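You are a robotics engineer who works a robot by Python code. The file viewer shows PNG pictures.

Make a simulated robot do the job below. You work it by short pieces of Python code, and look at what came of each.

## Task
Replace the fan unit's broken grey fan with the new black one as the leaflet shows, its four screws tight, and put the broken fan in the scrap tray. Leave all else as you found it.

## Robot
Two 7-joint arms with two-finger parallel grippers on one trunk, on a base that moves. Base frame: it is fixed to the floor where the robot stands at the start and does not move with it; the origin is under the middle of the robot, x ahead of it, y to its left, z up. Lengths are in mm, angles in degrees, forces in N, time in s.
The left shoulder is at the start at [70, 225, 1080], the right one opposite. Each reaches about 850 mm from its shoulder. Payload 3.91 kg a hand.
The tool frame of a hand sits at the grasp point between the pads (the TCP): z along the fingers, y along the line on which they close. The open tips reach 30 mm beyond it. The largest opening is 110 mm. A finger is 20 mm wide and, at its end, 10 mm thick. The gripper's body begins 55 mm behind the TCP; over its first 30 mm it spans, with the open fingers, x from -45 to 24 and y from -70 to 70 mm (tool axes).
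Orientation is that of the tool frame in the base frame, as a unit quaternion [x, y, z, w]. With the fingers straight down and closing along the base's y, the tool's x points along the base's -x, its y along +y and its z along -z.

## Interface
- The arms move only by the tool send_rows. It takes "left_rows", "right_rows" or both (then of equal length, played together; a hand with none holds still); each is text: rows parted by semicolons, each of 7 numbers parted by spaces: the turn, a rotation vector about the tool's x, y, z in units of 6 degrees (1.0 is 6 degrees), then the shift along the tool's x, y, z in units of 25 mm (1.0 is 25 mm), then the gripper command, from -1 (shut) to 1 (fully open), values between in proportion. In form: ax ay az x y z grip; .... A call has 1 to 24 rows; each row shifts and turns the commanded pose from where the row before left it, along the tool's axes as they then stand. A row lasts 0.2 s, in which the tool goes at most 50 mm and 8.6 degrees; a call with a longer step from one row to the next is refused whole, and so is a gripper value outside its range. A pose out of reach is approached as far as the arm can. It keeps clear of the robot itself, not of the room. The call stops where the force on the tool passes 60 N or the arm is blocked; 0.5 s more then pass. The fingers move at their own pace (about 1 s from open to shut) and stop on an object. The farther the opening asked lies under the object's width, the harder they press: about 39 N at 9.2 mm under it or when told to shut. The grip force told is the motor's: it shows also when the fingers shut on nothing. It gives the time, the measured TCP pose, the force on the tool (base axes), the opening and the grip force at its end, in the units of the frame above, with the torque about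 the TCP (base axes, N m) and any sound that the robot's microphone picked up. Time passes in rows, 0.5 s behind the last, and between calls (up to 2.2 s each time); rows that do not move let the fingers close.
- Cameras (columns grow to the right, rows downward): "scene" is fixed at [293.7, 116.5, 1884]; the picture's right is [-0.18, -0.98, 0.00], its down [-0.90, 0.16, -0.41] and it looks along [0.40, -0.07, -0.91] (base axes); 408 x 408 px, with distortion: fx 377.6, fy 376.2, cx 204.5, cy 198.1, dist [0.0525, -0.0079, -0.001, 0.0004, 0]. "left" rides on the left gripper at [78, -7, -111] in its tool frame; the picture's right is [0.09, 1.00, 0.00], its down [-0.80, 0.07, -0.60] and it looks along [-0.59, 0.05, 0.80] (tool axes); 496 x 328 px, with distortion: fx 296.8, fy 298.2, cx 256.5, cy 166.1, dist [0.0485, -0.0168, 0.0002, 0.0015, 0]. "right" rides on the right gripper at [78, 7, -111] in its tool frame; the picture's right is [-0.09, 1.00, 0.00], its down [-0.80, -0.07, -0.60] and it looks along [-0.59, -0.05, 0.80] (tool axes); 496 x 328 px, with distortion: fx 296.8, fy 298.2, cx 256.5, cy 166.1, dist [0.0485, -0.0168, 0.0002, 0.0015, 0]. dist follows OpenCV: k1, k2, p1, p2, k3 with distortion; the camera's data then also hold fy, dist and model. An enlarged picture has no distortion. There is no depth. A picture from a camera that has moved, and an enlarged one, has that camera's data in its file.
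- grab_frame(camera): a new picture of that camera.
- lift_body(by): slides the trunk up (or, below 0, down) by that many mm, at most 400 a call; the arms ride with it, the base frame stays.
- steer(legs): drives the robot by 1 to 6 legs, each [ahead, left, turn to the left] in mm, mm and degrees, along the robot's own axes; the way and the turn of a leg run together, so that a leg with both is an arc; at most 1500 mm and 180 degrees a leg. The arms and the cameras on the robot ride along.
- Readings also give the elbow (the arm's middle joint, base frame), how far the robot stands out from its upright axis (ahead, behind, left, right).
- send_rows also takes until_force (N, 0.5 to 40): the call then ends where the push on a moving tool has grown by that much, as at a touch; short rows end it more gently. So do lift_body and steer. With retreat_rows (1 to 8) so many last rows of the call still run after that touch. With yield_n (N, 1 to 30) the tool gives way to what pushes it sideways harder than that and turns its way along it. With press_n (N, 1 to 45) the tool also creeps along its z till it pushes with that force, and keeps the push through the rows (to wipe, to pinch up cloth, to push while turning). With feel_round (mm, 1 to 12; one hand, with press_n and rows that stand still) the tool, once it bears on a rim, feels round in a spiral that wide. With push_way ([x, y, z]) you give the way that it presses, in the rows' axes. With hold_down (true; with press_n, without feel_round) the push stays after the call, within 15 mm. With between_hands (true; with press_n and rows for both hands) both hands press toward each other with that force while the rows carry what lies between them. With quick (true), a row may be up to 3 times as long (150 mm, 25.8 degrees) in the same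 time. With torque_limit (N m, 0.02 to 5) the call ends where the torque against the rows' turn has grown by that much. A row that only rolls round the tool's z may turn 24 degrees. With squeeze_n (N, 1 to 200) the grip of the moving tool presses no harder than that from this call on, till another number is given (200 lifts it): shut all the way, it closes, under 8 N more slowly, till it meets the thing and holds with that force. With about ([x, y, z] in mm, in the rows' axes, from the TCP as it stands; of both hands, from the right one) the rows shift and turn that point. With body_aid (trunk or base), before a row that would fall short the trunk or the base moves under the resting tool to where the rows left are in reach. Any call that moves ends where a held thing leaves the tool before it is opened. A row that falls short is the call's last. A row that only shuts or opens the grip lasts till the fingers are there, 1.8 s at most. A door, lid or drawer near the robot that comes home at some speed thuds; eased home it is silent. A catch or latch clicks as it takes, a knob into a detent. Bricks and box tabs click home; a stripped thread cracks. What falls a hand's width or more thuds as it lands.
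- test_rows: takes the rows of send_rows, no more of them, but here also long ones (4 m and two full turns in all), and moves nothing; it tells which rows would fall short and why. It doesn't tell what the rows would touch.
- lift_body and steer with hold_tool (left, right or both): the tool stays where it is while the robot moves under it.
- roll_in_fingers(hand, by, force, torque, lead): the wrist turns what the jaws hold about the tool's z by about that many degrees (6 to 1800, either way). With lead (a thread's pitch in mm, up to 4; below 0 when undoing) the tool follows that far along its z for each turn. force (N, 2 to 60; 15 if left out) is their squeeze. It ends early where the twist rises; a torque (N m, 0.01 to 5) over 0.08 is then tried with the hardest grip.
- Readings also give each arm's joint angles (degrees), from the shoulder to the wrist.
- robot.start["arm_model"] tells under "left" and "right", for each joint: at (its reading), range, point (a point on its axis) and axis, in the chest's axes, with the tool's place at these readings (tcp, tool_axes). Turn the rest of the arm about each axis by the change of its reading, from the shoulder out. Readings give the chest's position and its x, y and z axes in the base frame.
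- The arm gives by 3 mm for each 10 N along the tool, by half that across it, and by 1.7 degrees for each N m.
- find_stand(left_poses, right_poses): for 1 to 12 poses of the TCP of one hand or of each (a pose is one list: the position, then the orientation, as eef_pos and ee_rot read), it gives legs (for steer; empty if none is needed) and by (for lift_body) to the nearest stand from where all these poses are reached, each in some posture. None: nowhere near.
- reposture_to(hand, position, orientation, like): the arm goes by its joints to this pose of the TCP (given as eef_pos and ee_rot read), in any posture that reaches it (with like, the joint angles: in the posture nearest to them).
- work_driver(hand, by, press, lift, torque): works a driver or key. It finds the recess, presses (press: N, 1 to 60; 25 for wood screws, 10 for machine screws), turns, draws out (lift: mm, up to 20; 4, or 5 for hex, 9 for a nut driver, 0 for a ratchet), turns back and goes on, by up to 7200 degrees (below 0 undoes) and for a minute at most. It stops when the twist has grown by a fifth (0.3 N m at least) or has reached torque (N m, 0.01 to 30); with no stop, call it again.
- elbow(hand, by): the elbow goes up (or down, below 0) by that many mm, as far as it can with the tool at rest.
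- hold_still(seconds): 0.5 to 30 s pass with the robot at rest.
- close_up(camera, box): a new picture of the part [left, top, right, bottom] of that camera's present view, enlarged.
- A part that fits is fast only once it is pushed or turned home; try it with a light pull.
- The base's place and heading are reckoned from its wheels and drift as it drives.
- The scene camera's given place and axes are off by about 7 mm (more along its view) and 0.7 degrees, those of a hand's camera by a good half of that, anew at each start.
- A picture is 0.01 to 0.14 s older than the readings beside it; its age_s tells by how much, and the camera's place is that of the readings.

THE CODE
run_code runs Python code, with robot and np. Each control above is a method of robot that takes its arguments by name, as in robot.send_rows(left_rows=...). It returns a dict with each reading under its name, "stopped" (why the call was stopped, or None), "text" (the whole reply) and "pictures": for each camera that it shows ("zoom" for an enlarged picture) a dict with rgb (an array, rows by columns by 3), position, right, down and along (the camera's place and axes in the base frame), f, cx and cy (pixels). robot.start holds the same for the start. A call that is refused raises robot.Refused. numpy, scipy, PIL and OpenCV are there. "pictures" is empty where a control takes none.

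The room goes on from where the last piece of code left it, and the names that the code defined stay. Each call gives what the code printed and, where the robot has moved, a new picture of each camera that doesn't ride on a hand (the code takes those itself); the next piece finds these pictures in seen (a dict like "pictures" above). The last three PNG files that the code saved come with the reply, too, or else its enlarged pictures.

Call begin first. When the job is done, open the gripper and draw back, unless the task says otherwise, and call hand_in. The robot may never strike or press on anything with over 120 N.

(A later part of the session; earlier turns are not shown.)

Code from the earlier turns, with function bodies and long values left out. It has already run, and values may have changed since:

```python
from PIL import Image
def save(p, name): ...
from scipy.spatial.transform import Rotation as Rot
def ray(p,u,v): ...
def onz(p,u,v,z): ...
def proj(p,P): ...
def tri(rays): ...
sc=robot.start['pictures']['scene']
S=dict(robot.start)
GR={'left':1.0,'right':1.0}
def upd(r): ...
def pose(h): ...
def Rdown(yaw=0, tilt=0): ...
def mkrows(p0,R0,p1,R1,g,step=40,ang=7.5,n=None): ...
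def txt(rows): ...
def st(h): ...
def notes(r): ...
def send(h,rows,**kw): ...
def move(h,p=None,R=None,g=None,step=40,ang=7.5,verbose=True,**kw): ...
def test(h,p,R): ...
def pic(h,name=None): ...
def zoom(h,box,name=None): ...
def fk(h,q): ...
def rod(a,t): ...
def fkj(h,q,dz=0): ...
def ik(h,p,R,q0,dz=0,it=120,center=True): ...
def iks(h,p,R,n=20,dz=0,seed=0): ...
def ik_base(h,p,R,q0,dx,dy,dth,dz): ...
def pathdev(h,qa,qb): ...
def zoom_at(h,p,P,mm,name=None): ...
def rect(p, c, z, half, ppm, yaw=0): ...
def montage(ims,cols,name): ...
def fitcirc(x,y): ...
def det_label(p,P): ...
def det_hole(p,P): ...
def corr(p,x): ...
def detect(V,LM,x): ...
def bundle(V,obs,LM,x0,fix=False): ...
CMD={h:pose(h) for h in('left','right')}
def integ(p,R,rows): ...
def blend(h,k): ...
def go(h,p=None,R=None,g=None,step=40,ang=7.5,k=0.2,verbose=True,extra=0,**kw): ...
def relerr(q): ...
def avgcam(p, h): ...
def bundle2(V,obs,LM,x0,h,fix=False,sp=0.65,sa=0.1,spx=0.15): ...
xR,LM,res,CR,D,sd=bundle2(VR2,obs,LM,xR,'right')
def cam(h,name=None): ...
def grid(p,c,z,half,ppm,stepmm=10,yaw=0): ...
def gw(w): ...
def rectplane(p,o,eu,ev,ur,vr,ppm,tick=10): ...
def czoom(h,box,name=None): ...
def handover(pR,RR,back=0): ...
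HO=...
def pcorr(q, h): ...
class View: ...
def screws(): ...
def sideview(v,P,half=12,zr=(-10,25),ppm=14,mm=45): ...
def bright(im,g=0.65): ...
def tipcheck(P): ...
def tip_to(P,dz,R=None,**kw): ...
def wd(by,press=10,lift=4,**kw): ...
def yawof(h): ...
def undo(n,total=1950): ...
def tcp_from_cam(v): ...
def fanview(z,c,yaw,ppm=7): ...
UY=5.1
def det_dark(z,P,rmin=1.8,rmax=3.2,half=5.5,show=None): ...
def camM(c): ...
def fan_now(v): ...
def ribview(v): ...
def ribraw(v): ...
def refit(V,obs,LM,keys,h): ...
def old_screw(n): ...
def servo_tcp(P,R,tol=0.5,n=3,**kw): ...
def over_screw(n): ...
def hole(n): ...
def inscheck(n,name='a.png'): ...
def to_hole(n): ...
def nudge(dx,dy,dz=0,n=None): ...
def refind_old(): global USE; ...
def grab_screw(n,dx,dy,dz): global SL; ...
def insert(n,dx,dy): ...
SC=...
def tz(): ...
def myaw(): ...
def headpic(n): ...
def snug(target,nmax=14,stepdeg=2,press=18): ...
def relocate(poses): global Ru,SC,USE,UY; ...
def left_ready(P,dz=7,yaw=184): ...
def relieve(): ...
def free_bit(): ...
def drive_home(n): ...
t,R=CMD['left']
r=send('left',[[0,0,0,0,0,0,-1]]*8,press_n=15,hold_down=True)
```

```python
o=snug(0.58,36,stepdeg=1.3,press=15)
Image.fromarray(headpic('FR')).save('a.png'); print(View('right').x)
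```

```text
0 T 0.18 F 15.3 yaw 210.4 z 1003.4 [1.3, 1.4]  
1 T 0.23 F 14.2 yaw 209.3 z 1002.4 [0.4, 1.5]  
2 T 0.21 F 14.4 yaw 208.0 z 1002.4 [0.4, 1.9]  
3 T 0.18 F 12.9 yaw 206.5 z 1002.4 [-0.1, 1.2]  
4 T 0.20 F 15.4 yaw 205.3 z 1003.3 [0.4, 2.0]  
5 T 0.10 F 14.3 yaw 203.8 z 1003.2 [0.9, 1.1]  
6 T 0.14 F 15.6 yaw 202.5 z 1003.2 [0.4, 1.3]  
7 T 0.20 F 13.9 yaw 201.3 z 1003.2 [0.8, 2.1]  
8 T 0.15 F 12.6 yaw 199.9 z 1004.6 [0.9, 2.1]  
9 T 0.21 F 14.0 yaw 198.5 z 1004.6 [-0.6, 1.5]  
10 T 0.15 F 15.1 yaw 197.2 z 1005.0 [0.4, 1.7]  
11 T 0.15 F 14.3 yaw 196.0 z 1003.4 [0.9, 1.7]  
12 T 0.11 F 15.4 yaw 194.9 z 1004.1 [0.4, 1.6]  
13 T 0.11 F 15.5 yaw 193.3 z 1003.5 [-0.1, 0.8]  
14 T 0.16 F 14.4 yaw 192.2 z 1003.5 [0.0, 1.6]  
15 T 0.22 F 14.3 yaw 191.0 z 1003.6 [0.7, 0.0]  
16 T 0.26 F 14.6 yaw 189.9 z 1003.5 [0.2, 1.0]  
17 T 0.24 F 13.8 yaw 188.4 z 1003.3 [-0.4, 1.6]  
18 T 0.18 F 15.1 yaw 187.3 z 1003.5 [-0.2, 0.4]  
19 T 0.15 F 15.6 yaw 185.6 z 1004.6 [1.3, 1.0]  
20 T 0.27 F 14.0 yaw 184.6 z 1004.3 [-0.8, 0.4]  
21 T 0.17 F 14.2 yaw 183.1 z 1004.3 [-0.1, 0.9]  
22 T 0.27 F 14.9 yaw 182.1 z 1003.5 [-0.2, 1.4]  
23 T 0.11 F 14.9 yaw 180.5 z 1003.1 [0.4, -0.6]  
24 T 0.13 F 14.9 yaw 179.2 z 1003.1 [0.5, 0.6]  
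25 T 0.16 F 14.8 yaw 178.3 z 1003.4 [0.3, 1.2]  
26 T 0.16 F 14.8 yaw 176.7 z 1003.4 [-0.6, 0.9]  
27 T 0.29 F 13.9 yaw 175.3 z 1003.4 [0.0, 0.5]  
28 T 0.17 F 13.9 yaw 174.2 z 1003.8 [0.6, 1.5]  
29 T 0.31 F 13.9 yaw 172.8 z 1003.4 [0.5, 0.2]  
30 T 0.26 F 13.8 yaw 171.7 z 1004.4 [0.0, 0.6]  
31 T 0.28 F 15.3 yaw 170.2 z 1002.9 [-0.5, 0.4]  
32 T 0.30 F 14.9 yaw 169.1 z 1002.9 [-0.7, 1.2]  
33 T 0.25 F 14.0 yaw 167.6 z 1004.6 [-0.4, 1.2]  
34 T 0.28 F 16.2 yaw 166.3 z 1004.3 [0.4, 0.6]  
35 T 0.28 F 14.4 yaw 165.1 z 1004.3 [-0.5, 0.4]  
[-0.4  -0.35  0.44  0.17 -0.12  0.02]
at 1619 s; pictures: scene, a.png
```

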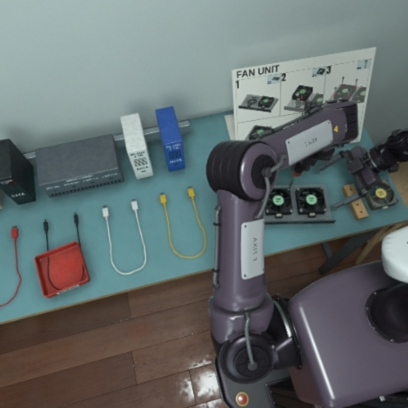

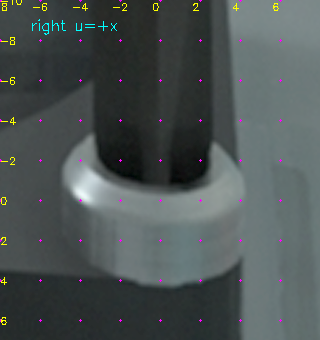

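```python
o=snug(0.58,50,stepdeg=1.3,press=15)
Image.fromarray(headpic('FR')).save('a.png'); print(View('right').x)
```

```text
0 T 0.28 F 15.3 yaw 163.8 z 1003.5 [-0.8, 0.5]  
1 T 0.29 F 14.0 yaw 162.4 z 1004.1 [-1.3, 0.6]  
2 T 0.28 F 14.0 yaw 161.1 z 1004.1 [-0.3, 0.8]  
3 T 0.26 F 15.1 yaw 159.9 z 1003.7 [0.2, 1.1]  
4 T 0.29 F 15.0 yaw 158.8 z 1003.7 [0.0, 0.9]  
5 T 0.27 F 15.4 yaw 157.3 z 1003.4 [0.1, 1.2]  
6 T 0.34 F 15.3 yaw 156.0 z 1003.8 [-1.6, 0.8]  
7 T 0.28 F 15.1 yaw 154.7 z 1003.8 [0.0, 1.5]  
8 T 0.28 F 14.5 yaw 153.5 z 1003.8 [-0.5, 1.2]  
9 T 0.26 F 13.2 yaw 151.9 z 1003.8 [-1.0, 0.9]  
10 T 0.33 F 15.1 yaw 151.2 z 1003.8 [0.5, 1.1]  
11 T 0.27 F 13.8 yaw 149.6 z 1004.5 [-0.3, 0.4]  
12 T 0.32 F 14.0 yaw 148.4 z 1004.5 [-0.3, 1.0]  
13 T 0.30 F 13.9 yaw 147.1 z 1004.5 [-0.5, 0.1]  
14 T 0.34 F 14.3 yaw 145.8 z 1004.5 [-0.6, 0.7]  
15 T 0.36 F 13.9 yaw 144.5 z 1004.0 [-1.2, 1.0]  
16 T 0.32 F 13.8 yaw 143.2 z 1004.0 [-1.0, 0.5]  
17 T 0.26 F 14.6 yaw 142.0 z 1003.6 [-0.8, 1.1]  
18 T 0.26 F 15.0 yaw 140.5 z 1003.1 [-0.9, 0.2]  
19 T 0.30 F 14.8 yaw 139.3 z 1003.1 [-0.1, 0.3]  
20 T 0.31 F 14.1 yaw 138.1 z 1003.1 [-1.0, 0.4]  
21 T 0.33 F 15.0 yaw 136.7 z 1003.1 [-0.6, -0.1]  
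22 T 0.30 F 14.0 yaw 135.5 z 1003.1 [-0.4, 1.7]  
23 T 0.23 F 14.0 yaw 133.9 z 1003.1 [-0.1, -0.1]  
24 T 0.29 F 13.4 yaw 132.5 z 1003.1 [-1.5, 0.0]  
25 T 0.24 F 15.3 yaw 131.5 z 1003.1 [-0.5, 0.3]  
26 T 0.41 F 14.1 yaw 130.1 z 1003.1 [-1.4, 1.2]  
27 T 0.44 F 17.2 yaw 128.9 z 1003.8 [-0.7, 0.0]  
28 T 0.31 F 13.8 yaw 127.7 z 1003.8 [-0.3, 1.2]  
29 T 0.40 F 14.0 yaw 126.2 z 1003.8 [-1.1, -0.6]  
30 T 0.39 F 14.6 yaw 125.1 z 1003.8 [-0.6, 0.5]  
31 T 0.40 F 14.8 yaw 123.9 z 1003.8 [-0.5, -0.3]  
32 T 0.34 F 13.9 yaw 122.5 z 1003.8 [-0.5, 0.0]  
33 T 0.36 F 14.9 yaw 121.1 z 1003.8 [-1.8, 0.7]  
34 T 0.38 F 15.4 yaw 119.9 z 1003.8 [-0.6, 1.6]  
35 T 0.32 F 15.0 yaw 118.7 z 1003.8 [-1.1, 0.5]  
36 T 0.15 F 14.5 yaw 117.3 z 1003.8 [-0.8, 0.1]  
37 T 0.45 F 14.3 yaw 116.1 z 1003.9 [-0.3, -0.5]  
38 T 0.29 F 14.2 yaw 114.5 z 1003.9 [-0.2, -1.3]  
39 T 0.46 F 14.9 yaw 113.4 z 1003.3 [-0.6, 0.8]  
40 T 0.42 F 14.7 yaw 112.3 z 1003.3 [-1.3, 0.6]  
41 T 0.48 F 14.5 yaw 111.1 z 1003.3 [-1.3, -0.6]  
42 T 0.41 F 13.8 yaw 109.6 z 1003.3 [-1.4, 0.8]  
43 T 0.40 F 14.3 yaw 108.4 z 1003.3 [-0.9, 0.3]  
44 T 0.42 F 14.5 yaw 106.8 z 1003.3 [-0.9, -0.2]  
45 T 0.45 F 15.4 yaw 105.7 z 1003.3 [-0.8, 1.2]  
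46 T 0.48 F 14.8 yaw 104.7 z 1003.5 [-1.3, -0.1]  
47 T 0.50 F 15.1 yaw 102.9 z 1003.5 [-1.5, 0.2]  
48 T 0.45 F 14.7 yaw 101.9 z 1003.5 [-0.7, 0.9]  
49 T 0.47 F 14.1 yaw 100.5 z 1003.2 [-1.6, 0.5]  
[-0.63 -0.34  0.57  0.17 -0.05 -0.  ]
at 1660 s; pictures: scene, a.png
```

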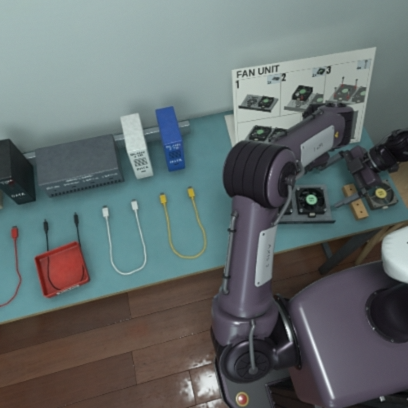

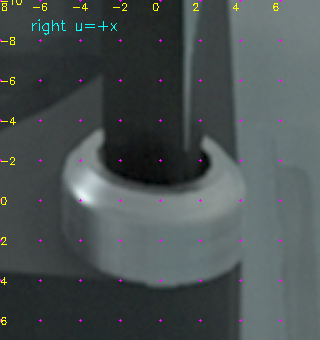

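```python
st('left')
o=snug(0.6,30,stepdeg=1.3,press=15)
Image.fromarray(headpic('FR')).save('a.png'); print(View('right').x); st('left')
```

```text
left p [ 745.7 -224.3 1003.2] z [0.003, 0.0, -1.0] y [-0.983, -0.182, -0.003] F [-1.6, 0.5, 14.1] T [0.04, 0.12, 0.47] w 29.1 gf 39.2 J [135.4, -11.1, -131.5, 86.0, -39.9, 47.2, -71.6] t 1660.4
0 T 0.49 F 13.8 yaw 99.2 z 1003.2 [-1.2, -0.2]  
1 T 0.40 F 14.3 yaw 97.9 z 1003.2 [-0.2, 0.9]  
2 T 0.39 F 13.8 yaw 96.5 z 1003.2 [-1.6, 0.9]  
3 T 0.51 F 14.8 yaw 95.3 z 1003.2 [-1.0, 0.5]  
4 T 0.47 F 15.0 yaw 94.1 z 1003.2 [-0.6, 0.1]  
5 T 0.58 F 14.9 yaw 92.8 z 1003.2 [-0.9, 1.2]  
6 T 0.57 F 13.7 yaw 91.6 z 1004.4 [-0.4, 0.6]  
7 T 0.30 F 15.2 yaw 90.1 z 1004.4 [-0.5, 0.9]  
8 T 0.54 F 14.0 yaw 89.0 z 1004.4 [-0.7, 0.0]  
9 T 0.45 F 13.4 yaw 87.6 z 1004.4 [-1.4, -0.3]  
10 T 0.50 F 14.1 yaw 86.2 z 1003.5 [-0.1, -0.4]  
11 T 0.74 F 14.2 yaw 85.4 z 1003.5 [-1.6, 0.2]  
[-0.77 -0.36  0.64  0.17 -0.01 -0.02]
left p [ 746.2 -223.2 1003.5] z [-0.0, -0.006, -1.0] y [-0.997, 0.081, -0.0] F [-1.6, 0.2, 14.2] T [0.0, 0.14, 0.74] w 29.1 gf 39.0 J [137.2, -11.8, -133.8, 87.1, -35.0, 48.0, -83.8] t 1670.2
at 1670 s; pictures: scene, a.png
```

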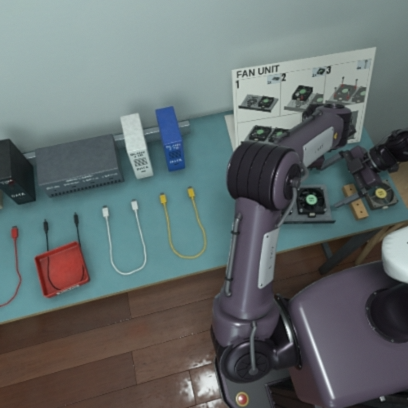

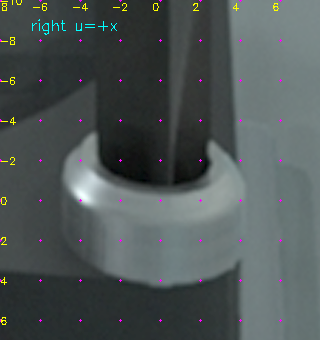

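```python
o=snug(0.85,2,stepdeg=0.4,press=15)
```

```text
0 T 0.84 F 14.6 yaw 85.4 z 1003.9 [-1.7, 0.3]  
1 T 1.11 F 14.3 yaw 84.9 z 1004.3 [-0.7, 0.3]
at 1672 s; pictures: scene
```

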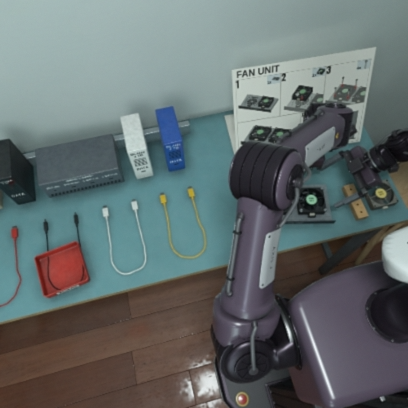

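```python
ok=relieve()
if not ok: ok=free_bit()
print(ok); Image.fromarray(headpic('FR')).save('b.png')
if ok: left_ready(SC['NR']+[0.6,0.3,0],dz=7.5); tipcheck(SC['NR'])
```

```text
relieve [-0.06 -7.3 ] 85.7872677269547
 relieve [-0.06 -6.9 ] 86.43530200735115
 relieve [-0.01 -6.5 ] 86.92119419913082
[-0.02 -4.7 ] [ 745.9 -223.6 1004.2]
[-0.03  3.  ] [ 746.7 -223.6 1003.5]
stopped in row 2 (left hand): the force on the tool changed by as much as was asked; the commanded pose now lies on the row's line, as far along as the tool got [-0.02  1.3 ] [ 746.3 -223.9 1003.5]
 back [ 0.02 -1.9 ] 87.7 [1.1, -0.9, -1.9] [-0.09, -0.3, 0.02]
 lift False [0.03 0.9 ] [ 744.8 -222.7 1012.5]
True
go left at [ 673.4 -210.9 1012. ] err [-2.54  1.03  0.  ] [-0.34 -0.13 -0.1 ] F [0.1, -0.6, -0.2] w 29.1 stopped None []
left p [ 673.4 -210.9 1012. ] z [0.002, -0.006, -1.0] y [0.068, -0.998, 0.006] F [0.1, -0.6, -0.2] T [0.02, 0.01, 0.02] w 29.1 gf 38.9 J [124.5, 3.2, -107.6, 99.6, -68.2, 31.1, 6.9] t 1686.3
['G', 'B0', 'B1', 'B2', 'B3'] [-0.71 -0.79 -0.21  0.02 -0.07  0.08] ['G', 'N'] [-0.65  0.28  1.03  0.1   0.08 -0.03]
at 1686 s; pictures: scene, b.png, a.png
```

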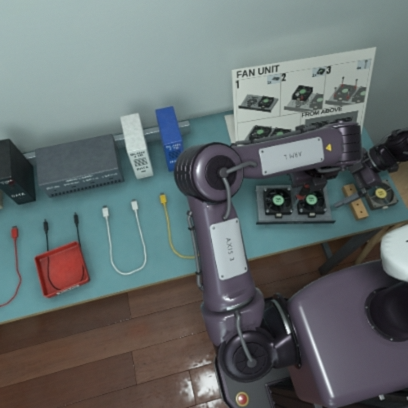

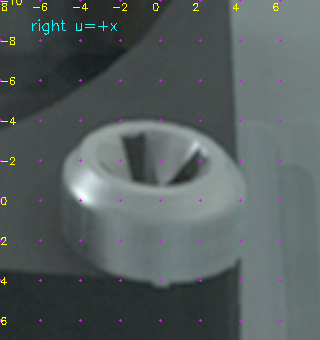

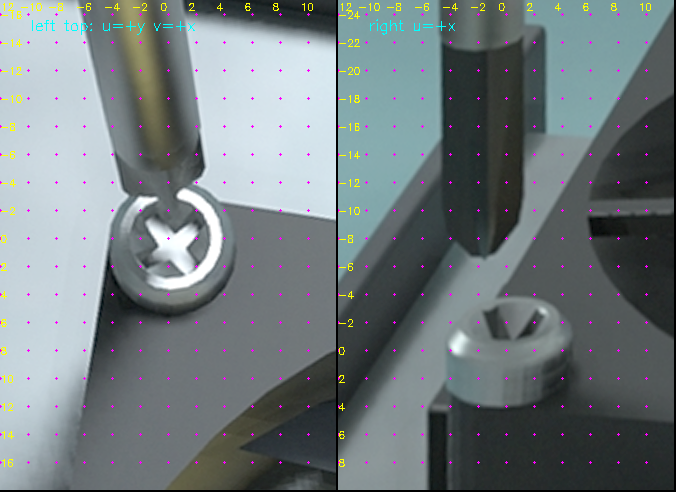

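```python
t,R=CMD['left']; go('left',t+[1.6,-0.2,-2],Rdown(201),k=0,extra=1); tipcheck(SC['NR'])
```

```text
go left at [ 675.  -211.1 1008.3] err [-2.03  0.83 -1.7 ] [-0.13  0.09 -0.02] F [0.3, -0.1, -0.6] w 29.1 stopped None []
['G', 'B0', 'B1', 'B2', 'B3'] [-0.18 -0.35 -0.56 -0.09 -0.03  0.11] ['G', 'N'] [-0.52  0.22  0.89  0.09  0.06 -0.02]
at 1687 s; pictures: scene, a.png
```

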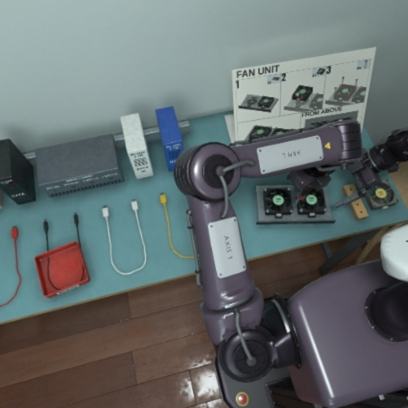

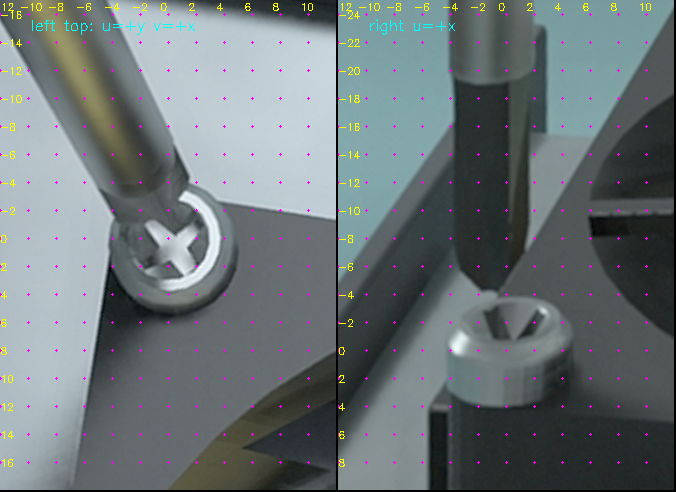

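```python
def engage_and_test(n,dx,dy,target=0.65):
    t,R=CMD['left']; go('left',t+[dx,dy,0],k=0,verbose=False)
    t,R=CMD['left']; r=go('left',[t[0],t[1],1001],step=0.8,k=0,until_force=4,verbose=False)
    r=send('left',[[0,0,0,0,0,0,-1]]*8,press_n=15,hold_down=True); st('left')
    a=bright(sideview(View('right'),SC[n]))
    if pose('left')[0][2]>1005.5: print('not in?'); Image.fromarray(a).save('a.png'); return False
    o=snug(target,20,stepdeg=1.0,press=15)
    b=bright(sideview(View('right'),SC[n]))
    ok=relieve()
    if not ok: ok=free_bit()
    montage([a,b,bright(sideview(View('right'),SC[n]))],3,'a.png'); return ok
print(engage_and_test('NR',1.0,0.5))
```

```text
go left at [ 678.3 -212.1 1005.6] err [ 0.27 -0.67  4.6 ] [-0.13  0.09 -0.15] F [0.0, -1.0, -0.7] w 29.1 stopped stopped in row 8 (left hand): the force on the tool changed by as much as was asked; the commanded pose now lies on the row's line, as far along as the tool got ["stopped in row 8 (left hand): the force on the tool changed by as much as was asked; the commanded pose now lies on the row's line, as far along as the tool got"]
left p [ 678.3 -212.2 1005.5] z [-0.002, -0.002, -1.0] y [0.356, -0.935, 0.002] F [0.1, 1.0, 15.5] T [0.13, 0.15, 0.03] w 29.1 gf 38.8 J [121.4, 2.6, -106.1, 97.2, -71.2, 29.3, 21.8] t 1691.3
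0 T 0.01 F 14.9 yaw 199.9 z 1005.5 [0.0, -0.1]  
1 T 0.00 F 15.3 yaw 198.9 z 1006.4 [-0.7, 0.6]  
2 T 0.02 F 12.8 yaw 197.9 z 1007.2 [-0.4, 1.3]  
3 T -0.02 F 14.5 yaw 196.9 z 1007.2 [0.0, 1.0]  
4 T 0.01 F 14.9 yaw 196.1 z 1006.2 [0.0, 0.6]  
5 T 0.01 F 15.7 yaw 194.9 z 1006.0 [0.0, 0.5]  
6 T 0.06 F 12.2 yaw 194.0 z 1004.4 [-2.0, 1.2]  
7 T 0.02 F 13.3 yaw 193.1 z 1004.4 [-1.0, 1.1]  
8 T 0.01 F 13.4 yaw 192.0 z 1004.5 [-0.9, 1.5]  
9 T 0.00 F 14.7 yaw 191.3 z 1003.7 [-1.7, 1.9]  
10 T -0.01 F 13.8 yaw 190.1 z 1005.9 [-1.3, 0.7]  
11 T -0.01 F 13.7 yaw 188.8 z 1005.9 [-1.6, 1.4]  
12 T -0.01 F 12.2 yaw 188.0 z 1004.4 [-1.2, 1.6]  
13 T 0.00 F 14.8 yaw 187.1 z 1004.4 [-1.5, 1.0]  
14 T -0.04 F 15.4 yaw 186.2 z 1004.3 [-2.1, 1.4]  
15 T -0.04 F 12.3 yaw 184.9 z 1004.8 [-2.0, 1.1]  
16 T 0.03 F 16.1 yaw 184.1 z 1004.8 [-0.8, 2.2]  
17 T 0.01 F 15.4 yaw 183.2 z 1005.0 [-1.2, 1.9]  
18 T 0.00 F 13.1 yaw 181.8 z 1005.0 [-1.7, 1.8]  
19 T 0.00 F 14.7 yaw 180.9 z 1005.0 [-1.7, 2.2]  
[-0.01 -8.08] [ 679.9 -211.6 1004.5]
[-0.   -2.78] [ 679.  -212.6 1004.9]
None [-0.01  0.8 ] [ 679.8 -212.4 1010.8]
True
at 1711 s; pictures: scene, a.png
```

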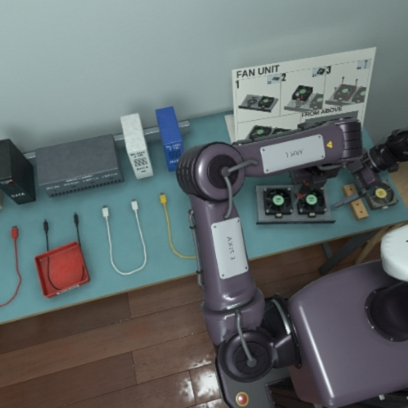

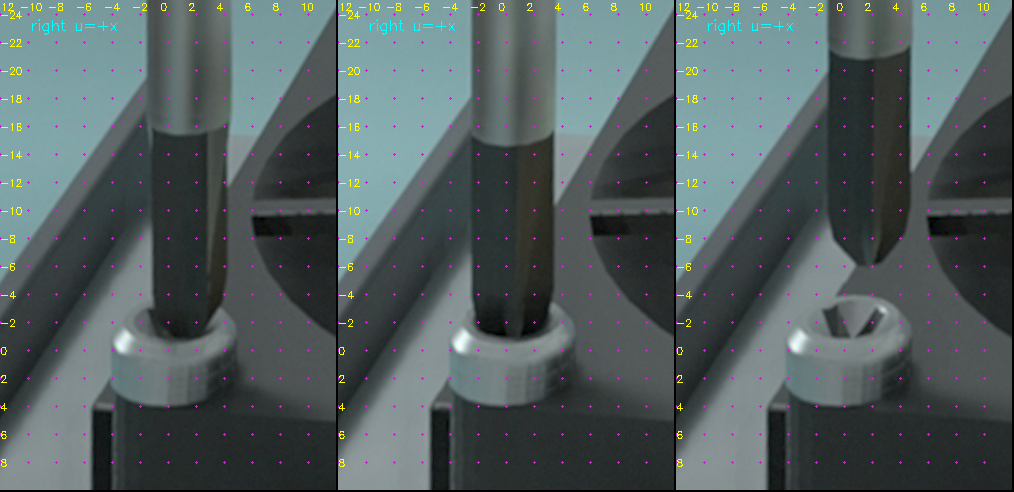

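```python
t,R=CMD['left']; go('left',t+[-1.2,0.2,-1],Rdown(204),k=0,extra=1); tipcheck(SC['NR'])
```

```text
go left at [ 678.4 -213.  1010.5] err [-0.2 -0.8  0.7] [-0.  -0.  -0.1] F [-0.3, -0.8, -1.8] w 29.0 stopped None []
['G', 'B0', 'B1', 'B2', 'B3'] [-0.35 -0.68  0.04 -0.03 -0.03  0.03] ['G', 'N'] [-0.32 -0.57  0.14  0.11  0.08 -0.03]
at 1712 s; pictures: scene, a.png
```

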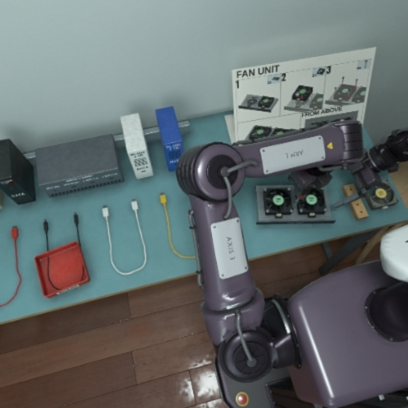

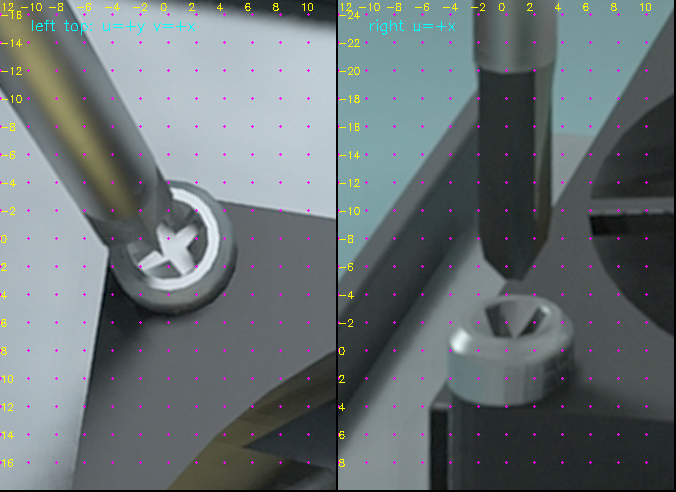

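```python
print(engage_and_test('NR',-0.1,0.7))
```

```text
go left at [ 675.9 -211.9 1001.8] err [-2.6 -0.4  0.8] [-0.09 -0.14 -0.23] F [-0.3, -0.8, -1.2] w 29.0 stopped stopped in row 11 (left hand): the force on the tool changed by as much as was asked; the commanded pose now lies on the row's line, as far along as the tool got ["stopped in row 11 (left hand): the force on the tool changed by as much as was asked; the commanded pose now lies on the row's line, as far along as the tool got"]
left p [ 675.7 -212.1 1001.7] z [0.004, 0.001, -1.0] y [0.405, -0.914, 0.001] F [-0.2, 0.6, 15.4] T [0.1, 0.05, 0.03] w 29.0 gf 39.0 J [122.5, 2.5, -107.2, 98.2, -69.6, 29.6, 25.9] t 1717.3
0 T 0.05 F 14.3 yaw 202.8 z 1001.8 [-1.0, -0.4]  
1 T 0.15 F 14.4 yaw 202.0 z 1004.4 [-0.3, 0.5]  
2 T 0.32 F 13.8 yaw 201.5 z 1003.8 [-0.8, 0.3]  
3 T 0.38 F 15.2 yaw 200.6 z 1003.7 [0.4, 0.6]  
4 T 0.46 F 14.6 yaw 199.7 z 1003.7 [0.1, 1.1]  
5 T 0.98 F 15.3 yaw 199.6 z 1003.7 [-0.9, -0.4]  
 relieve [-0.11 -7.5 ] 200.14818524708465
 relieve [-0.03 -7.39] 200.73114855239007
[-0.07 -2.6 ] [ 677.  -210.  1003.8]
[-0.05  3.81] [ 676.7 -209.7 1003.8]
STICKS
 back [ 0.01 -1.41] 201.8 [1.5, -0.3, -1.4] [-0.04, -0.02, 0.01]
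 lift False [0.01 0.6 ] [ 677.  -210.2 1012.7]
True
at 1729 s; pictures: scene, a.png
```

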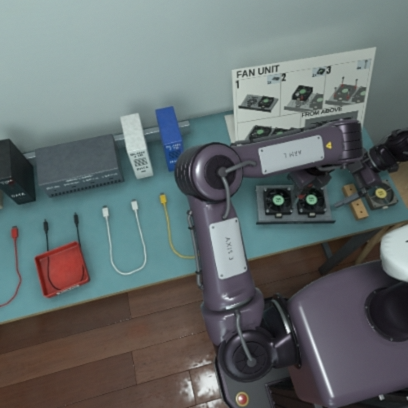

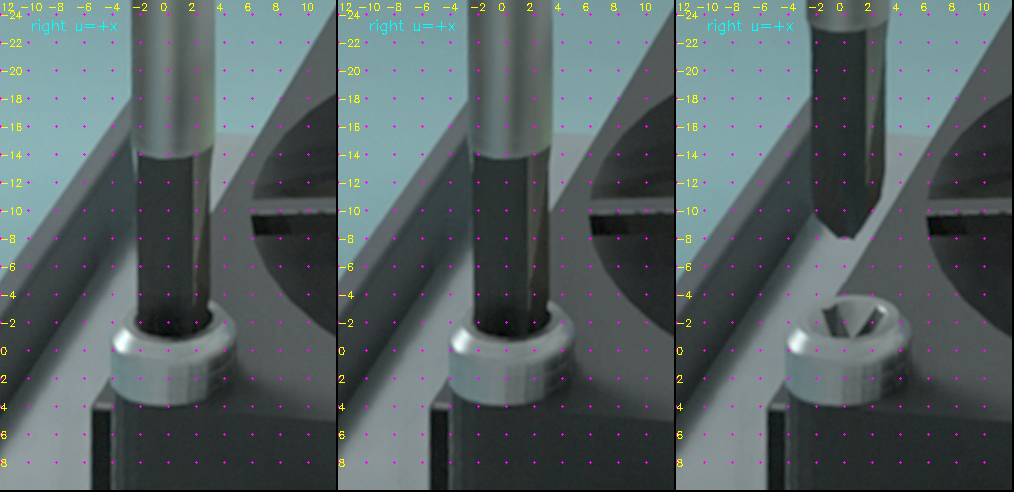

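```python
t,R=CMD['left']; r=go('left',[t[0],t[1],1035],step=2,until_force=3,verbose=False); assert not r['stopped']
go('left',[700,-100,1070],Rdown(230),verbose=False); go('left',[690,100,1060],Rdown(260,-25))
go('right',[715,-300,960],Rdown(130,-10),verbose=False)
go('right',[745,-215,940],Rdown(180+UY),extra=1)
def unit_now():
    c=cam('right'); out={}
    for k in('N','G'):
        d=det_label(c,LM[k]); out[k]=None if d is None else onz(c,*d[0],LM[k][2])
    if out['N'] is not None and out['G'] is not None:
        d=out['N']-out['G']; out['yaw']=np.degrees(np.arctan2(-d[0],d[1]))
    return out,c
u,c=unit_now(); print(u); save(c,'b.png')
N=u['N'] if u['N'] is not None else LM['N']
go('right',[N[0],N[1],900],Rdown(180+UY),g=gw(89),verbose=False)
go('right',[N[0],N[1],876],step=8,extra=1); c=cam('right','a.png')
```

```text
go left at [ 689.8   99.7 1059.4] err [-0.2 -0.3 -0.6] [0.25 0.09 0.  ] F [0.5, 1.0, -0.4] w 29.0 stopped None []
go right at [ 745.5 -214.9  939.1] err [ 0.5  0.1 -0.9] [-0.11  0.01  0.  ] F [-0.7, 0.1, -1.1] w 109.9 stopped None []
{'N': array([ 716.46, -183.36,  837.32]), 'G': None}
go right at [ 714.7 -184.1  874.8] err [-1.76 -0.74 -1.2 ] [-0.1   0.21  0.  ] F [0.1, 0.1, -1.0] w 89.0 stopped None []
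at 1741 s; pictures: scene, b.png, a.png
```

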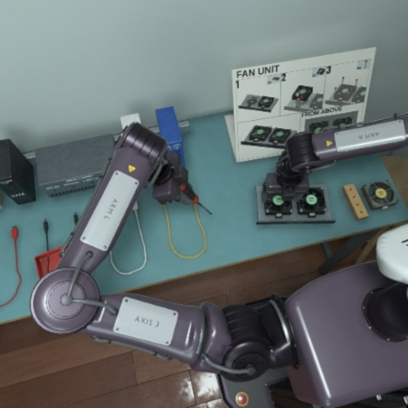

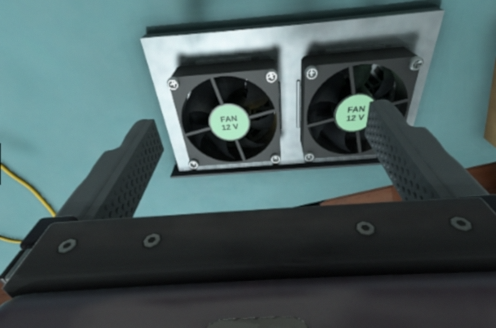

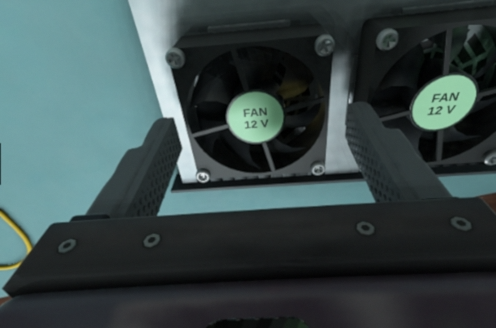

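```python
t,R=CMD['right']; go('right',t+[1,2.3,0],k=0,verbose=False)
r=go('right',[t[0]+1,t[1]+2.3,853],step=3,until_force=3,k=0)
if not r['stopped']:
    go('right',g=-1,extra=1,squeeze_n=200,k=0); st('right')
    t,R=CMD['right']
    tgt=np.array([t[0]+(704.8-716.4),t[1]+(-197.1+182.4),t[2]+0.5]); Rt=Rot.from_euler('z',13.9,degrees=True)*R
    r=go('right',tgt,Rt,step=1.2,ang=0.7,until_force=22,k=0); st('right')
    c=cam('right','a.png')
```

```text
go right at [ 716.1 -180.7  852.9] err [-1.01  0.5  -0.1 ] [0.04 0.16 0.12] F [0.8, 0.8, -0.3] w 89.0 stopped None []
go right at [ 716.2 -182.4  854.7] err [-0.91 -1.2   1.7 ] [0.03 0.05 0.  ] F [0.4, -6.9, 1.0] w 79.1 stopped None []
right p [ 716.2 -182.4  854.7] z [-0.002, 0.0, -1.0] y [-0.152, -0.988, 0.0] F [0.4, -6.9, 1.0] T [1.04, 0.04, 0.0] w 79.1 gf 38.5 J [105.2, 13.7, -119.3, 98.8, -62.5, 10.7, 6.8] t 1745.2
go right at [ 702.8 -194.1  854. ] err [-2.71  1.8   0.5 ] [ 0.14  0.17 -1.51] F [-3.6, 5.4, 0.0] w 79.7 stopped None []
right p [ 702.8 -194.1  854. ] z [-0.004, 0.002, -1.0] y [0.064, -0.998, -0.002] F [-3.6, 5.4, 0.0] T [-0.48, 0.24, -1.05] w 79.7 gf 38.8 J [106.7, 16.0, -121.0, 103.4, -60.8, 9.9, -4.0] t 1749.6
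at 1750 s; pictures: scene, a.png
```

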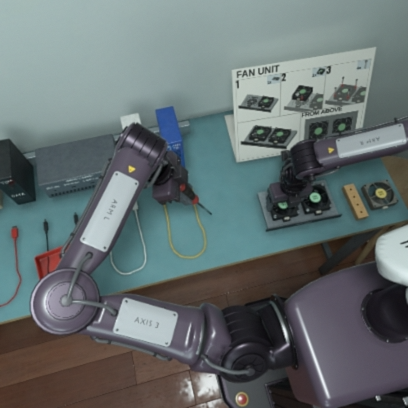

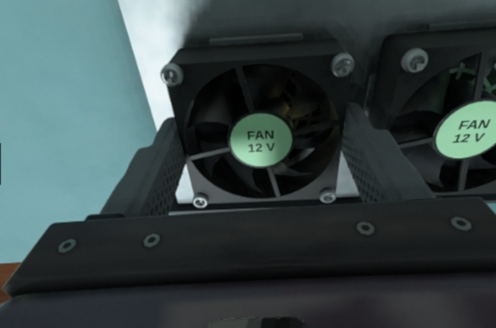

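```python
CMD['right']=(tgt,Rt)
def go_raw(h,p,R,g=None,step=1.2,ang=0.7,**kw):
    p0,R0=CMD[h]; rows=mkrows(p0,R0,np.array(p,float),R,GR[h] if g is None else g,step,ang); r=send(h,rows,**kw); CMD[h]=(np.array(p,float),R); st(h); return r
go_raw('right',tgt+[1.0,-1.5,0],Rot.from_euler('z',4.0,degrees=True)*Rt)
go_raw('right',tgt+[0,0,0],Rt)
go_raw('right',tgt,Rt,g=gw(90)); send('right',[[0]*6+[gw(90)]]); CMD['right']=pose('right'); st('right')
t,R=CMD['right']; go('right',[t[0],t[1],900],step=4,until_force=4)
LM['N']=np.array([704.8,-197.1,837.35]); LM['G']=np.array([713.7,-296.6,837.9])
go('right',[745,-250,945],Rdown(184),g=1,extra=1); u,c=unit_now(); print(u); save(c,'a.png')
```

```text
right p [ 702.7 -196.7  852.7] z [-0.006, 0.002, -1.0] y [0.13, -0.992, -0.002] F [-6.8, 5.1, 0.7] T [-0.52, -0.11, -1.1] w 79.2 gf 39.7 J [107.1, 16.0, -121.5, 103.4, -60.4, 10.2, -7.8] t 1751.1
right p [ 702.7 -197.1  852.8] z [0.002, 0.002, -1.0] y [0.114, -0.993, -0.002] F [0.3, -0.3, 0.4] T [0.02, 0.2, 0.83] w 79.3 gf 38.3 J [107.1, 15.8, -122.0, 103.7, -59.9, 9.5, -6.4] t 1752.7
right p [ 702.5 -196.9  853.3] z [0.002, -0.002, -1.0] y [0.094, -0.996, 0.002] F [0.1, 0.6, -0.4] T [0.01, 0.0, 0.0] w 90.2 gf 0.0 J [107.0, 15.7, -121.8, 103.6, -60.2, 9.5, -5.4] t 1753.5
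right p [ 702.7 -196.9  853.2] z [0.002, -0.002, -1.0] y [0.094, -0.996, 0.002] F [0.5, -0.9, 0.1] T [0.01, -0.02, -0.01] w 90.2 gf 0.0 J [107.0, 15.7, -121.8, 103.5, -60.2, 9.5, -5.3] t 1753.8
go right at [ 703.9 -195.3  900.5] err [1.2 1.6 0.5] [0. 0. 0.] F [0.0, 0.2, -0.5] w 90.2 stopped None []
go right at [ 744.6 -249.8  943.8] err [-0.4  0.2 -1.2] [ 0.   -0.11  0.01] F [0.8, 0.6, 0.4] w 110.0 stopped None []
{'N': array([ 703.75, -197.23,  837.35]), 'G': array([ 712.75, -296.39,  837.9 ]), 'yaw': np.float64(5.18905330719071)}
at 1758 s; pictures: scene, a.png
```

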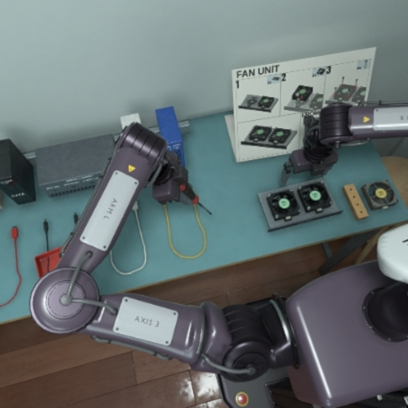

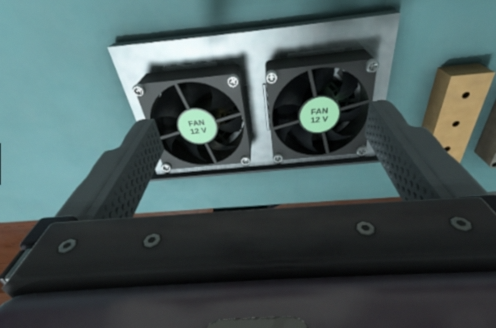

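```python
pR,RR=HO['right']; pL,RL=HO['left']
go('right',[715,-320,1020],Rdown(120,-20),g=gw(58),verbose=False)
go('right',pR+RR.apply([0,0,-90]),RR); st('right')
print(test('left',pL-RL.apply([0,0,120]),RL))
go('left',pL-RL.apply([0,0,120]),RL); go('left',pL,RL,step=15,extra=1); st('left')
go('right',pR+RR.apply([0,0,-40]),RR,step=10,extra=1)
cr=cam('right','a.png'); cl=cam('left','b.png')
```

```text
go right at [ 704.3 -305.3 1063.4] err [ 0.25 -1.84 -0.13] [ 0.37  0.14 -0.43] F [0.0, 0.6, 0.0] w 57.4 stopped None []
right p [ 704.3 -305.3 1063.4] z [-0.045, 0.711, -0.702] y [-0.998, -0.062, 0.002] F [0.0, 0.6, 0.0] T [0.0, -0.02, 0.0] w 57.4 gf 0.0 J [116.8, 73.1, -105.0, 119.5, -54.8, 39.3, 64.2] t 1761.7
every row is in reach
go left at [ 689.2 -117.4 1108.8] err [ 0.49 -1.07 -1.65] [-0.1  -0.21  0.27] F [-0.3, 0.0, -1.4] w 29.0 stopped None []
go left at [ 696.5 -196.2 1019.6] err [ 0.2  -1.03 -0.7 ] [-0.1  -0.06  0.33] F [0.3, 0.4, -0.3] w 29.0 stopped None []
left p [ 696.5 -196.2 1019.6] z [0.068, -0.658, -0.75] y [0.055, -0.748, 0.661] F [0.3, 0.4, -0.3] T [0.02, -0.03, 0.02] w 29.0 gf 39.0 J [119.3, 35.5, -116.4, 117.4, -28.1, 18.6, 3.2] t 1766.9
go right at [ 702.3 -270.  1027.4] err [ 0.69 -1.85 -0.81] [ 0.29  0.22 -0.39] F [0.2, 0.2, -0.4] w 57.4 stopped None []
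at 1769 s; pictures: scene, a.png, b.png
```

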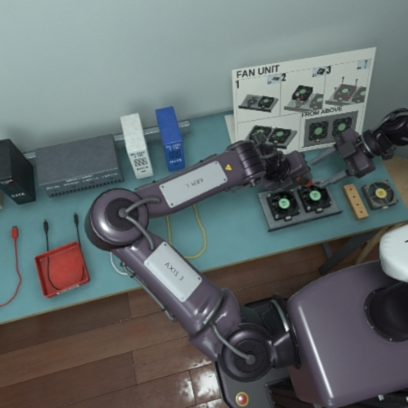

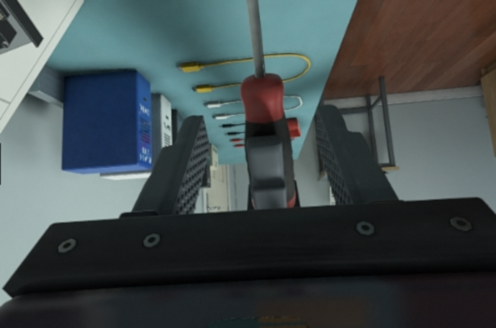

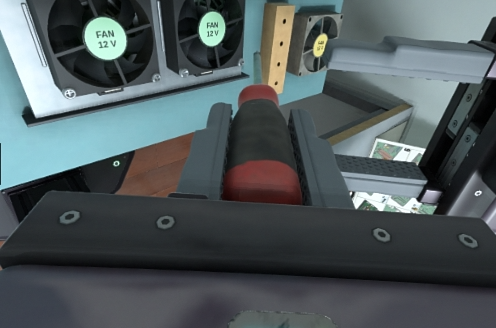

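```python
r=go('right',pR+RR.apply([0.5,1.2,0.5]),RR,step=3,until_force=4)
if not r['stopped']:
    go('right',g=-1,extra=1,k=0); st('right'); st('left')
    cr=cam('right','a.png')
    if 24<S['right_gripper_width']<30:
        go('left',g=gw(60),extra=1,k=0)
        t,R=CMD['left']; r=go('left',t-R.apply([0,0,30]),step=3,until_force=4)
        if not r['stopped']:
            t,R=CMD['left']; go('left',t-R.apply([0,0,90]),step=15)
        st('right'); cl=cam('left','b.png')
```

```text
go right at [ 700.5 -238.   999.9] err [2.04 1.98 0.65] [ 0.3  -0.18  0.14] F [-0.2, 0.2, 0.5] w 57.4 stopped None []
go right at [ 699.3 -239.4 1000.1] err [0.43 0.19 0.72] [0.34 0.05 0.28] F [-2.6, 0.7, -0.2] w 26.7 stopped None []
right p [ 699.3 -239.4 1000.1] z [-0.053, 0.711, -0.701] y [-0.997, -0.075, -0.001] F [-2.6, 0.7, -0.2] T [-0.01, 0.01, 0.07] w 26.7 gf 39.0 J [106.4, 64.0, -107.5, 121.2, -42.4, 26.6, 68.1] t 1773.4
left p [ 697.  -196.  1019.7] z [0.071, -0.656, -0.751] y [0.052, -0.749, 0.66] F [2.4, -0.5, -0.3] T [0.03, -0.05, 0.06] w 29.0 gf 38.8 J [119.0, 35.4, -116.6, 117.3, -27.9, 18.1, 3.0] t 1773.4
go left at [ 697.  -195.8 1019.3] err [ 0.66 -0.43 -0.86] [ 0.18 -0.05 -0.1 ] F [0.3, 0.6, 0.2] w 59.9 stopped None []
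go left at [ 692.7 -175.8 1042.8] err [-1.72 -0.14  0.11] [ 0.03 -0.06 -0.09] F [-0.4, 0.8, 0.4] w 59.9 stopped None []
go left at [ 689.1 -116.4 1112.7] err [0.8  0.15 2.4 ] [ 0.02 -0.05 -0.07] F [0.4, 0.2, -1.2] w 59.9 stopped None []
right p [ 699.2 -238.8  999.6] z [-0.051, 0.71, -0.703] y [-0.997, -0.073, -0.001] F [-0.5, 0.1, -0.2] T [-0.01, -0.03, -0.01] w 26.3 gf 38.8 J [106.7, 63.9, -107.2, 121.3, -42.6, 26.8, 68.5] t 1779.8
at 1780 s; pictures: scene, a.png, b.png
```

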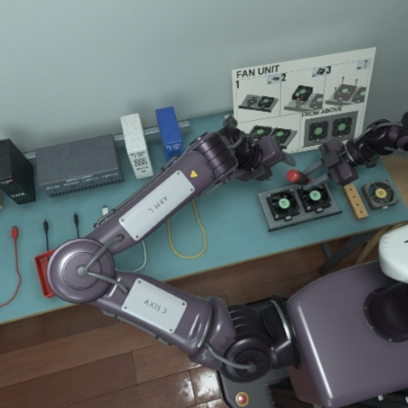

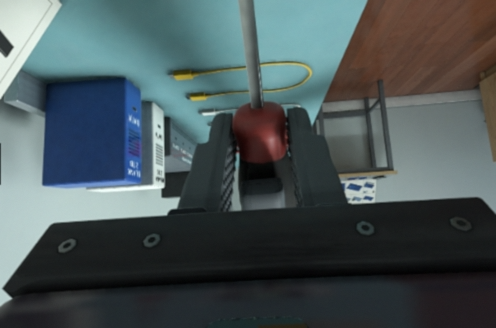

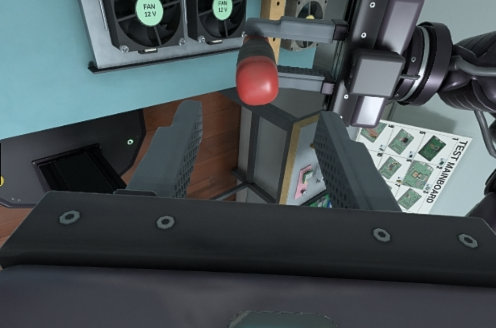

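```python
go('left',[680,60,1080],Rdown(184),g=1,verbose=False); st('left')
go('right',[740,-270,960],Rdown(93),verbose=False)
go('right',[821,-272,900],Rdown(93),step=25); go('right',[821,-272,848],step=10)
r=go('right',[821,-272,828],step=1.2,until_force=3); st('right')
if pose('right')[0][2]<838:
    go('right',g=gw(48),extra=1); t,R=CMD['right']; go('right',[t[0],t[1],890],step=6,until_force=4)
    go('right',[780,-300,950],step=20,g=gw(90),extra=1)
c=cam('right'); Image.fromarray(grid(c,[810,-280],810,130,2.6,20)).save('a.png')
```

```text
left p [ 677.5   60.5 1078.2] z [-0.006, -0.0, -1.0] y [0.07, -0.998, -0.0] F [0.2, -0.3, -0.4] T [-0.01, -0.04, -0.03] w 110.1 gf 0.1 J [149.0, 41.2, -131.2, 115.4, -75.1, 38.3, -26.8] t 1781.5
go right at [ 825.4 -271.8  901.6] err [4.4 0.2 1.6] [-0.   -0.   -0.08] F [-0.4, -0.6, 0.8] w 26.3 stopped None []
go right at [ 820.5 -271.7  847.9] err [-0.5  0.3 -0.1] [-0.   -0.   -0.07] F [0.9, 0.1, -0.8] w 26.3 stopped None []
go right at [ 822.4 -271.5  832.2] err [1.4 0.5 4.2] [-0.   -0.   -0.05] F [-0.2, 0.0, -0.3] w 26.3 stopped stopped in row 16 (right hand): the force on the tool changed by as much as was asked; the commanded pose now lies on the row's line, as far along as the tool got ["stopped in row 16 (right hand): the force on the tool changed by as much as was asked; the commanded pose now lies on the row's line, as far along as the tool got"]
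right p [ 822.4 -271.5  832.2] z [0.0, -0.0, -1.0] y [-0.999, -0.051, 0.0] F [-0.2, 0.0, -0.3] T [0.05, 0.02, 0.0] w 26.3 gf 38.8 J [101.6, 20.2, -124.8, 80.8, -61.0, 15.2, 62.6] t 1790.7
go right at [ 822.  -272.4  831.3] err [-0.4 -0.9 -0.9] [0. 0. 0.] F [0.1, 1.0, 0.0] w 47.3 stopped None []
go right at [ 822.4 -270.1  891.1] err [0.08 1.58 1.1 ] [0. 0. 0.] F [-0.1, -0.4, -0.1] w 47.3 stopped None []
go right at [ 780.1 -300.1  948.9] err [ 0.1 -0.1 -1.1] [-0.16 -0.    0.  ] F [0.6, -0.2, 0.2] w 90.0 stopped None []
at 1796 s; pictures: scene, a.png
```

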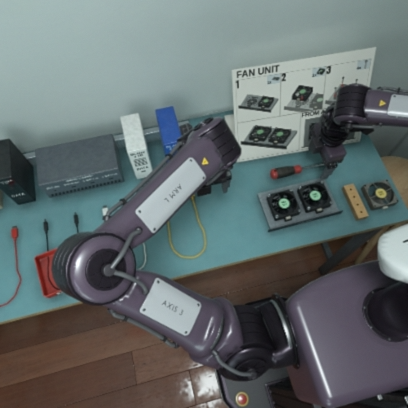

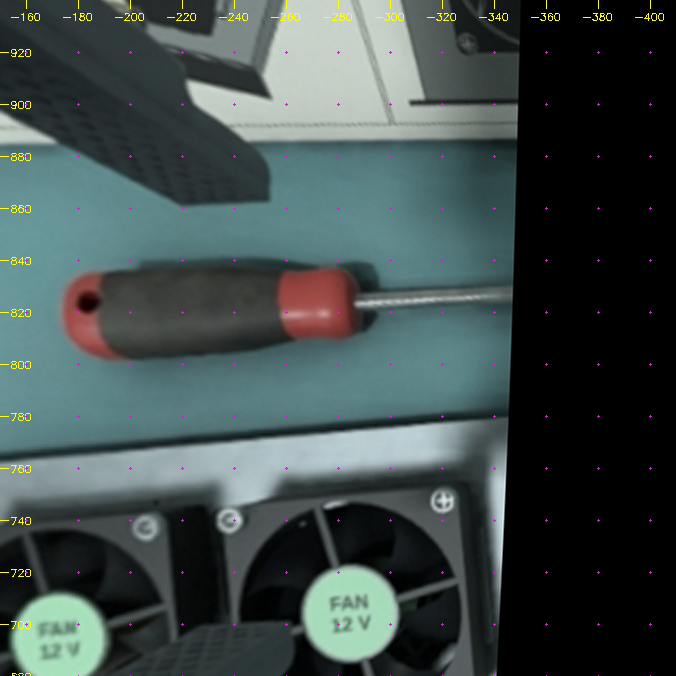

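```python
for uv in [(35,257),(77,242),(90,280),(44,296)]: print(onz(sc,*uv,830))
print(test('left',[650,465,950],Rdown(190)))
for p in ([620,465,950],[620,465,845]):
    q,e,m,el=ik('left',np.array(p,float),Rdown(190),S['left_joint angles']); print(np.round(q),e,m)
USE=['G','N','B0','B1','B2','B3']
go('right',[720,-400,940],Rdown(150),verbose=False)
v=refind_old(); z=v.z(LM['Y'],110); Image.fromarray(fanview(z,LM['Y'],4,6)).save('a.png')
```

```text
[662.28 538.05 830.  ]
[685.95 420.83 830.  ]
[568.62 389.7  830.  ]
[547.52 513.31 830.  ]
left hand would fall short: row 5, 6, 7, 8, 9, 10, 11 (row 5: joint 3, 5 at its end (1 is at the shoulder); short by 16.0 mm and 0.0 degrees; another posture of the arm reaches the last pose; with body_aid the robot looks for a place from which the rows are in reach)
[ 135.   80. -137.   69.  -84.    7.  -98.] 42.90556393250296 0.0
[  95.   81. -110.   67.  -76.    6.  -97.] 0.0 8.010490634714799
old fan moved [ 0.29 -0.38  0.  ] ['B0']
at 1801 s; pictures: scene, a.png
```

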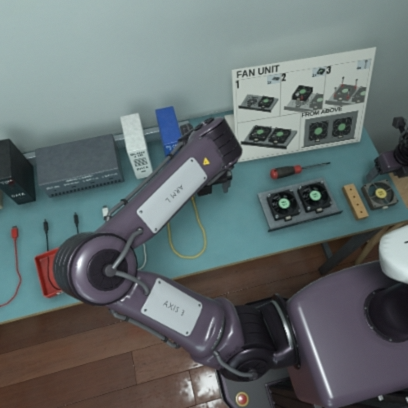

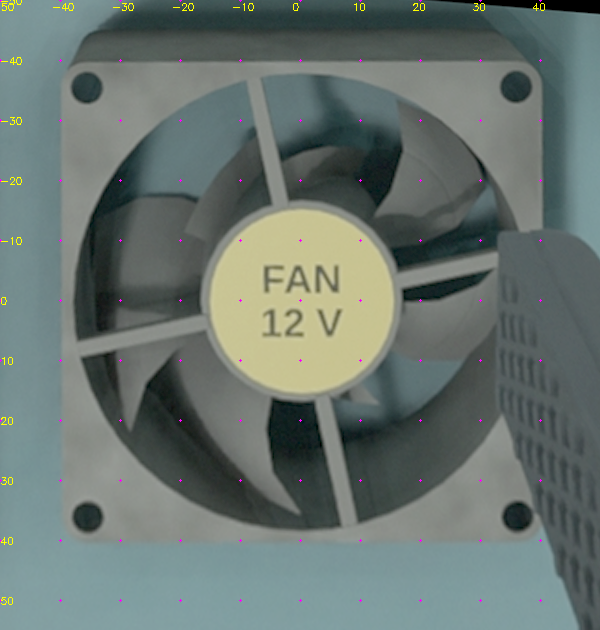

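```python
Y=LM['Y']
go('right',[Y[0],Y[1],880],Rdown(184),g=gw(92),verbose=False)
r=go('right',[Y[0],Y[1],842],step=4,until_force=3)
if not r['stopped']:
    go('right',g=-1,extra=1,squeeze_n=30); st('right')
    go('right',[Y[0],Y[1],930],step=10)
    print(test('left',[690,150,1070],Rdown(184))); go('left',[690,150,1070],Rdown(184))
    go('right',[690,-120,950],Rdown(188),step=20); st('right')
    c=cam('right','a.png')
```

```text
go right at [ 690.7 -498.4  842.2] err [0.76 0.71 0.2 ] [-0.02 -0.07  0.1 ] F [-0.5, 0.1, 0.1] w 92.0 stopped None []
go right at [ 691.  -498.4  842.5] err [0.91 0.57 0.46] [0.2  0.18 0.08] F [-0.2, -0.1, 1.2] w 79.2 stopped None []
right p [ 691.  -498.4  842.5] z [-0.002, 0.004, -1.0] y [0.072, -0.997, -0.004] F [-0.2, -0.1, 1.2] T [-0.04, -0.04, -0.02] w 79.2 gf 26.4 J [109.1, 72.1, -126.7, 113.2, -70.5, -1.8, -50.9] t 1805.6
go right at [ 688.9 -501.   932.5] err [-1.04 -1.89  2.5 ] [0.28 0.15 0.07] F [0.2, 0.1, -1.2] w 79.2 stopped None []
every row is in reach
go left at [ 687.2  150.5 1069.5] err [-2.8  0.5 -0.5] [-0.13  0.34  0.01] F [0.1, 0.0, 0.2] w 110.1 stopped None []
go right at [ 690.7 -118.4  948.7] err [ 0.7  1.6 -1.3] [-0.33 -0.14  0.02] F [-0.2, -0.3, -0.7] w 79.2 stopped None []
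right p [ 690.7 -118.4  948.7] z [0.002, -0.006, -1.0] y [0.14, -0.99, 0.006] F [-0.2, -0.3, -0.7] T [0.02, 0.0, 0.02] w 79.2 gf 26.9 J [113.4, 6.3, -108.9, 97.8, -71.0, 20.6, -2.7] t 1814.0
at 1814 s; pictures: scene, a.png
```

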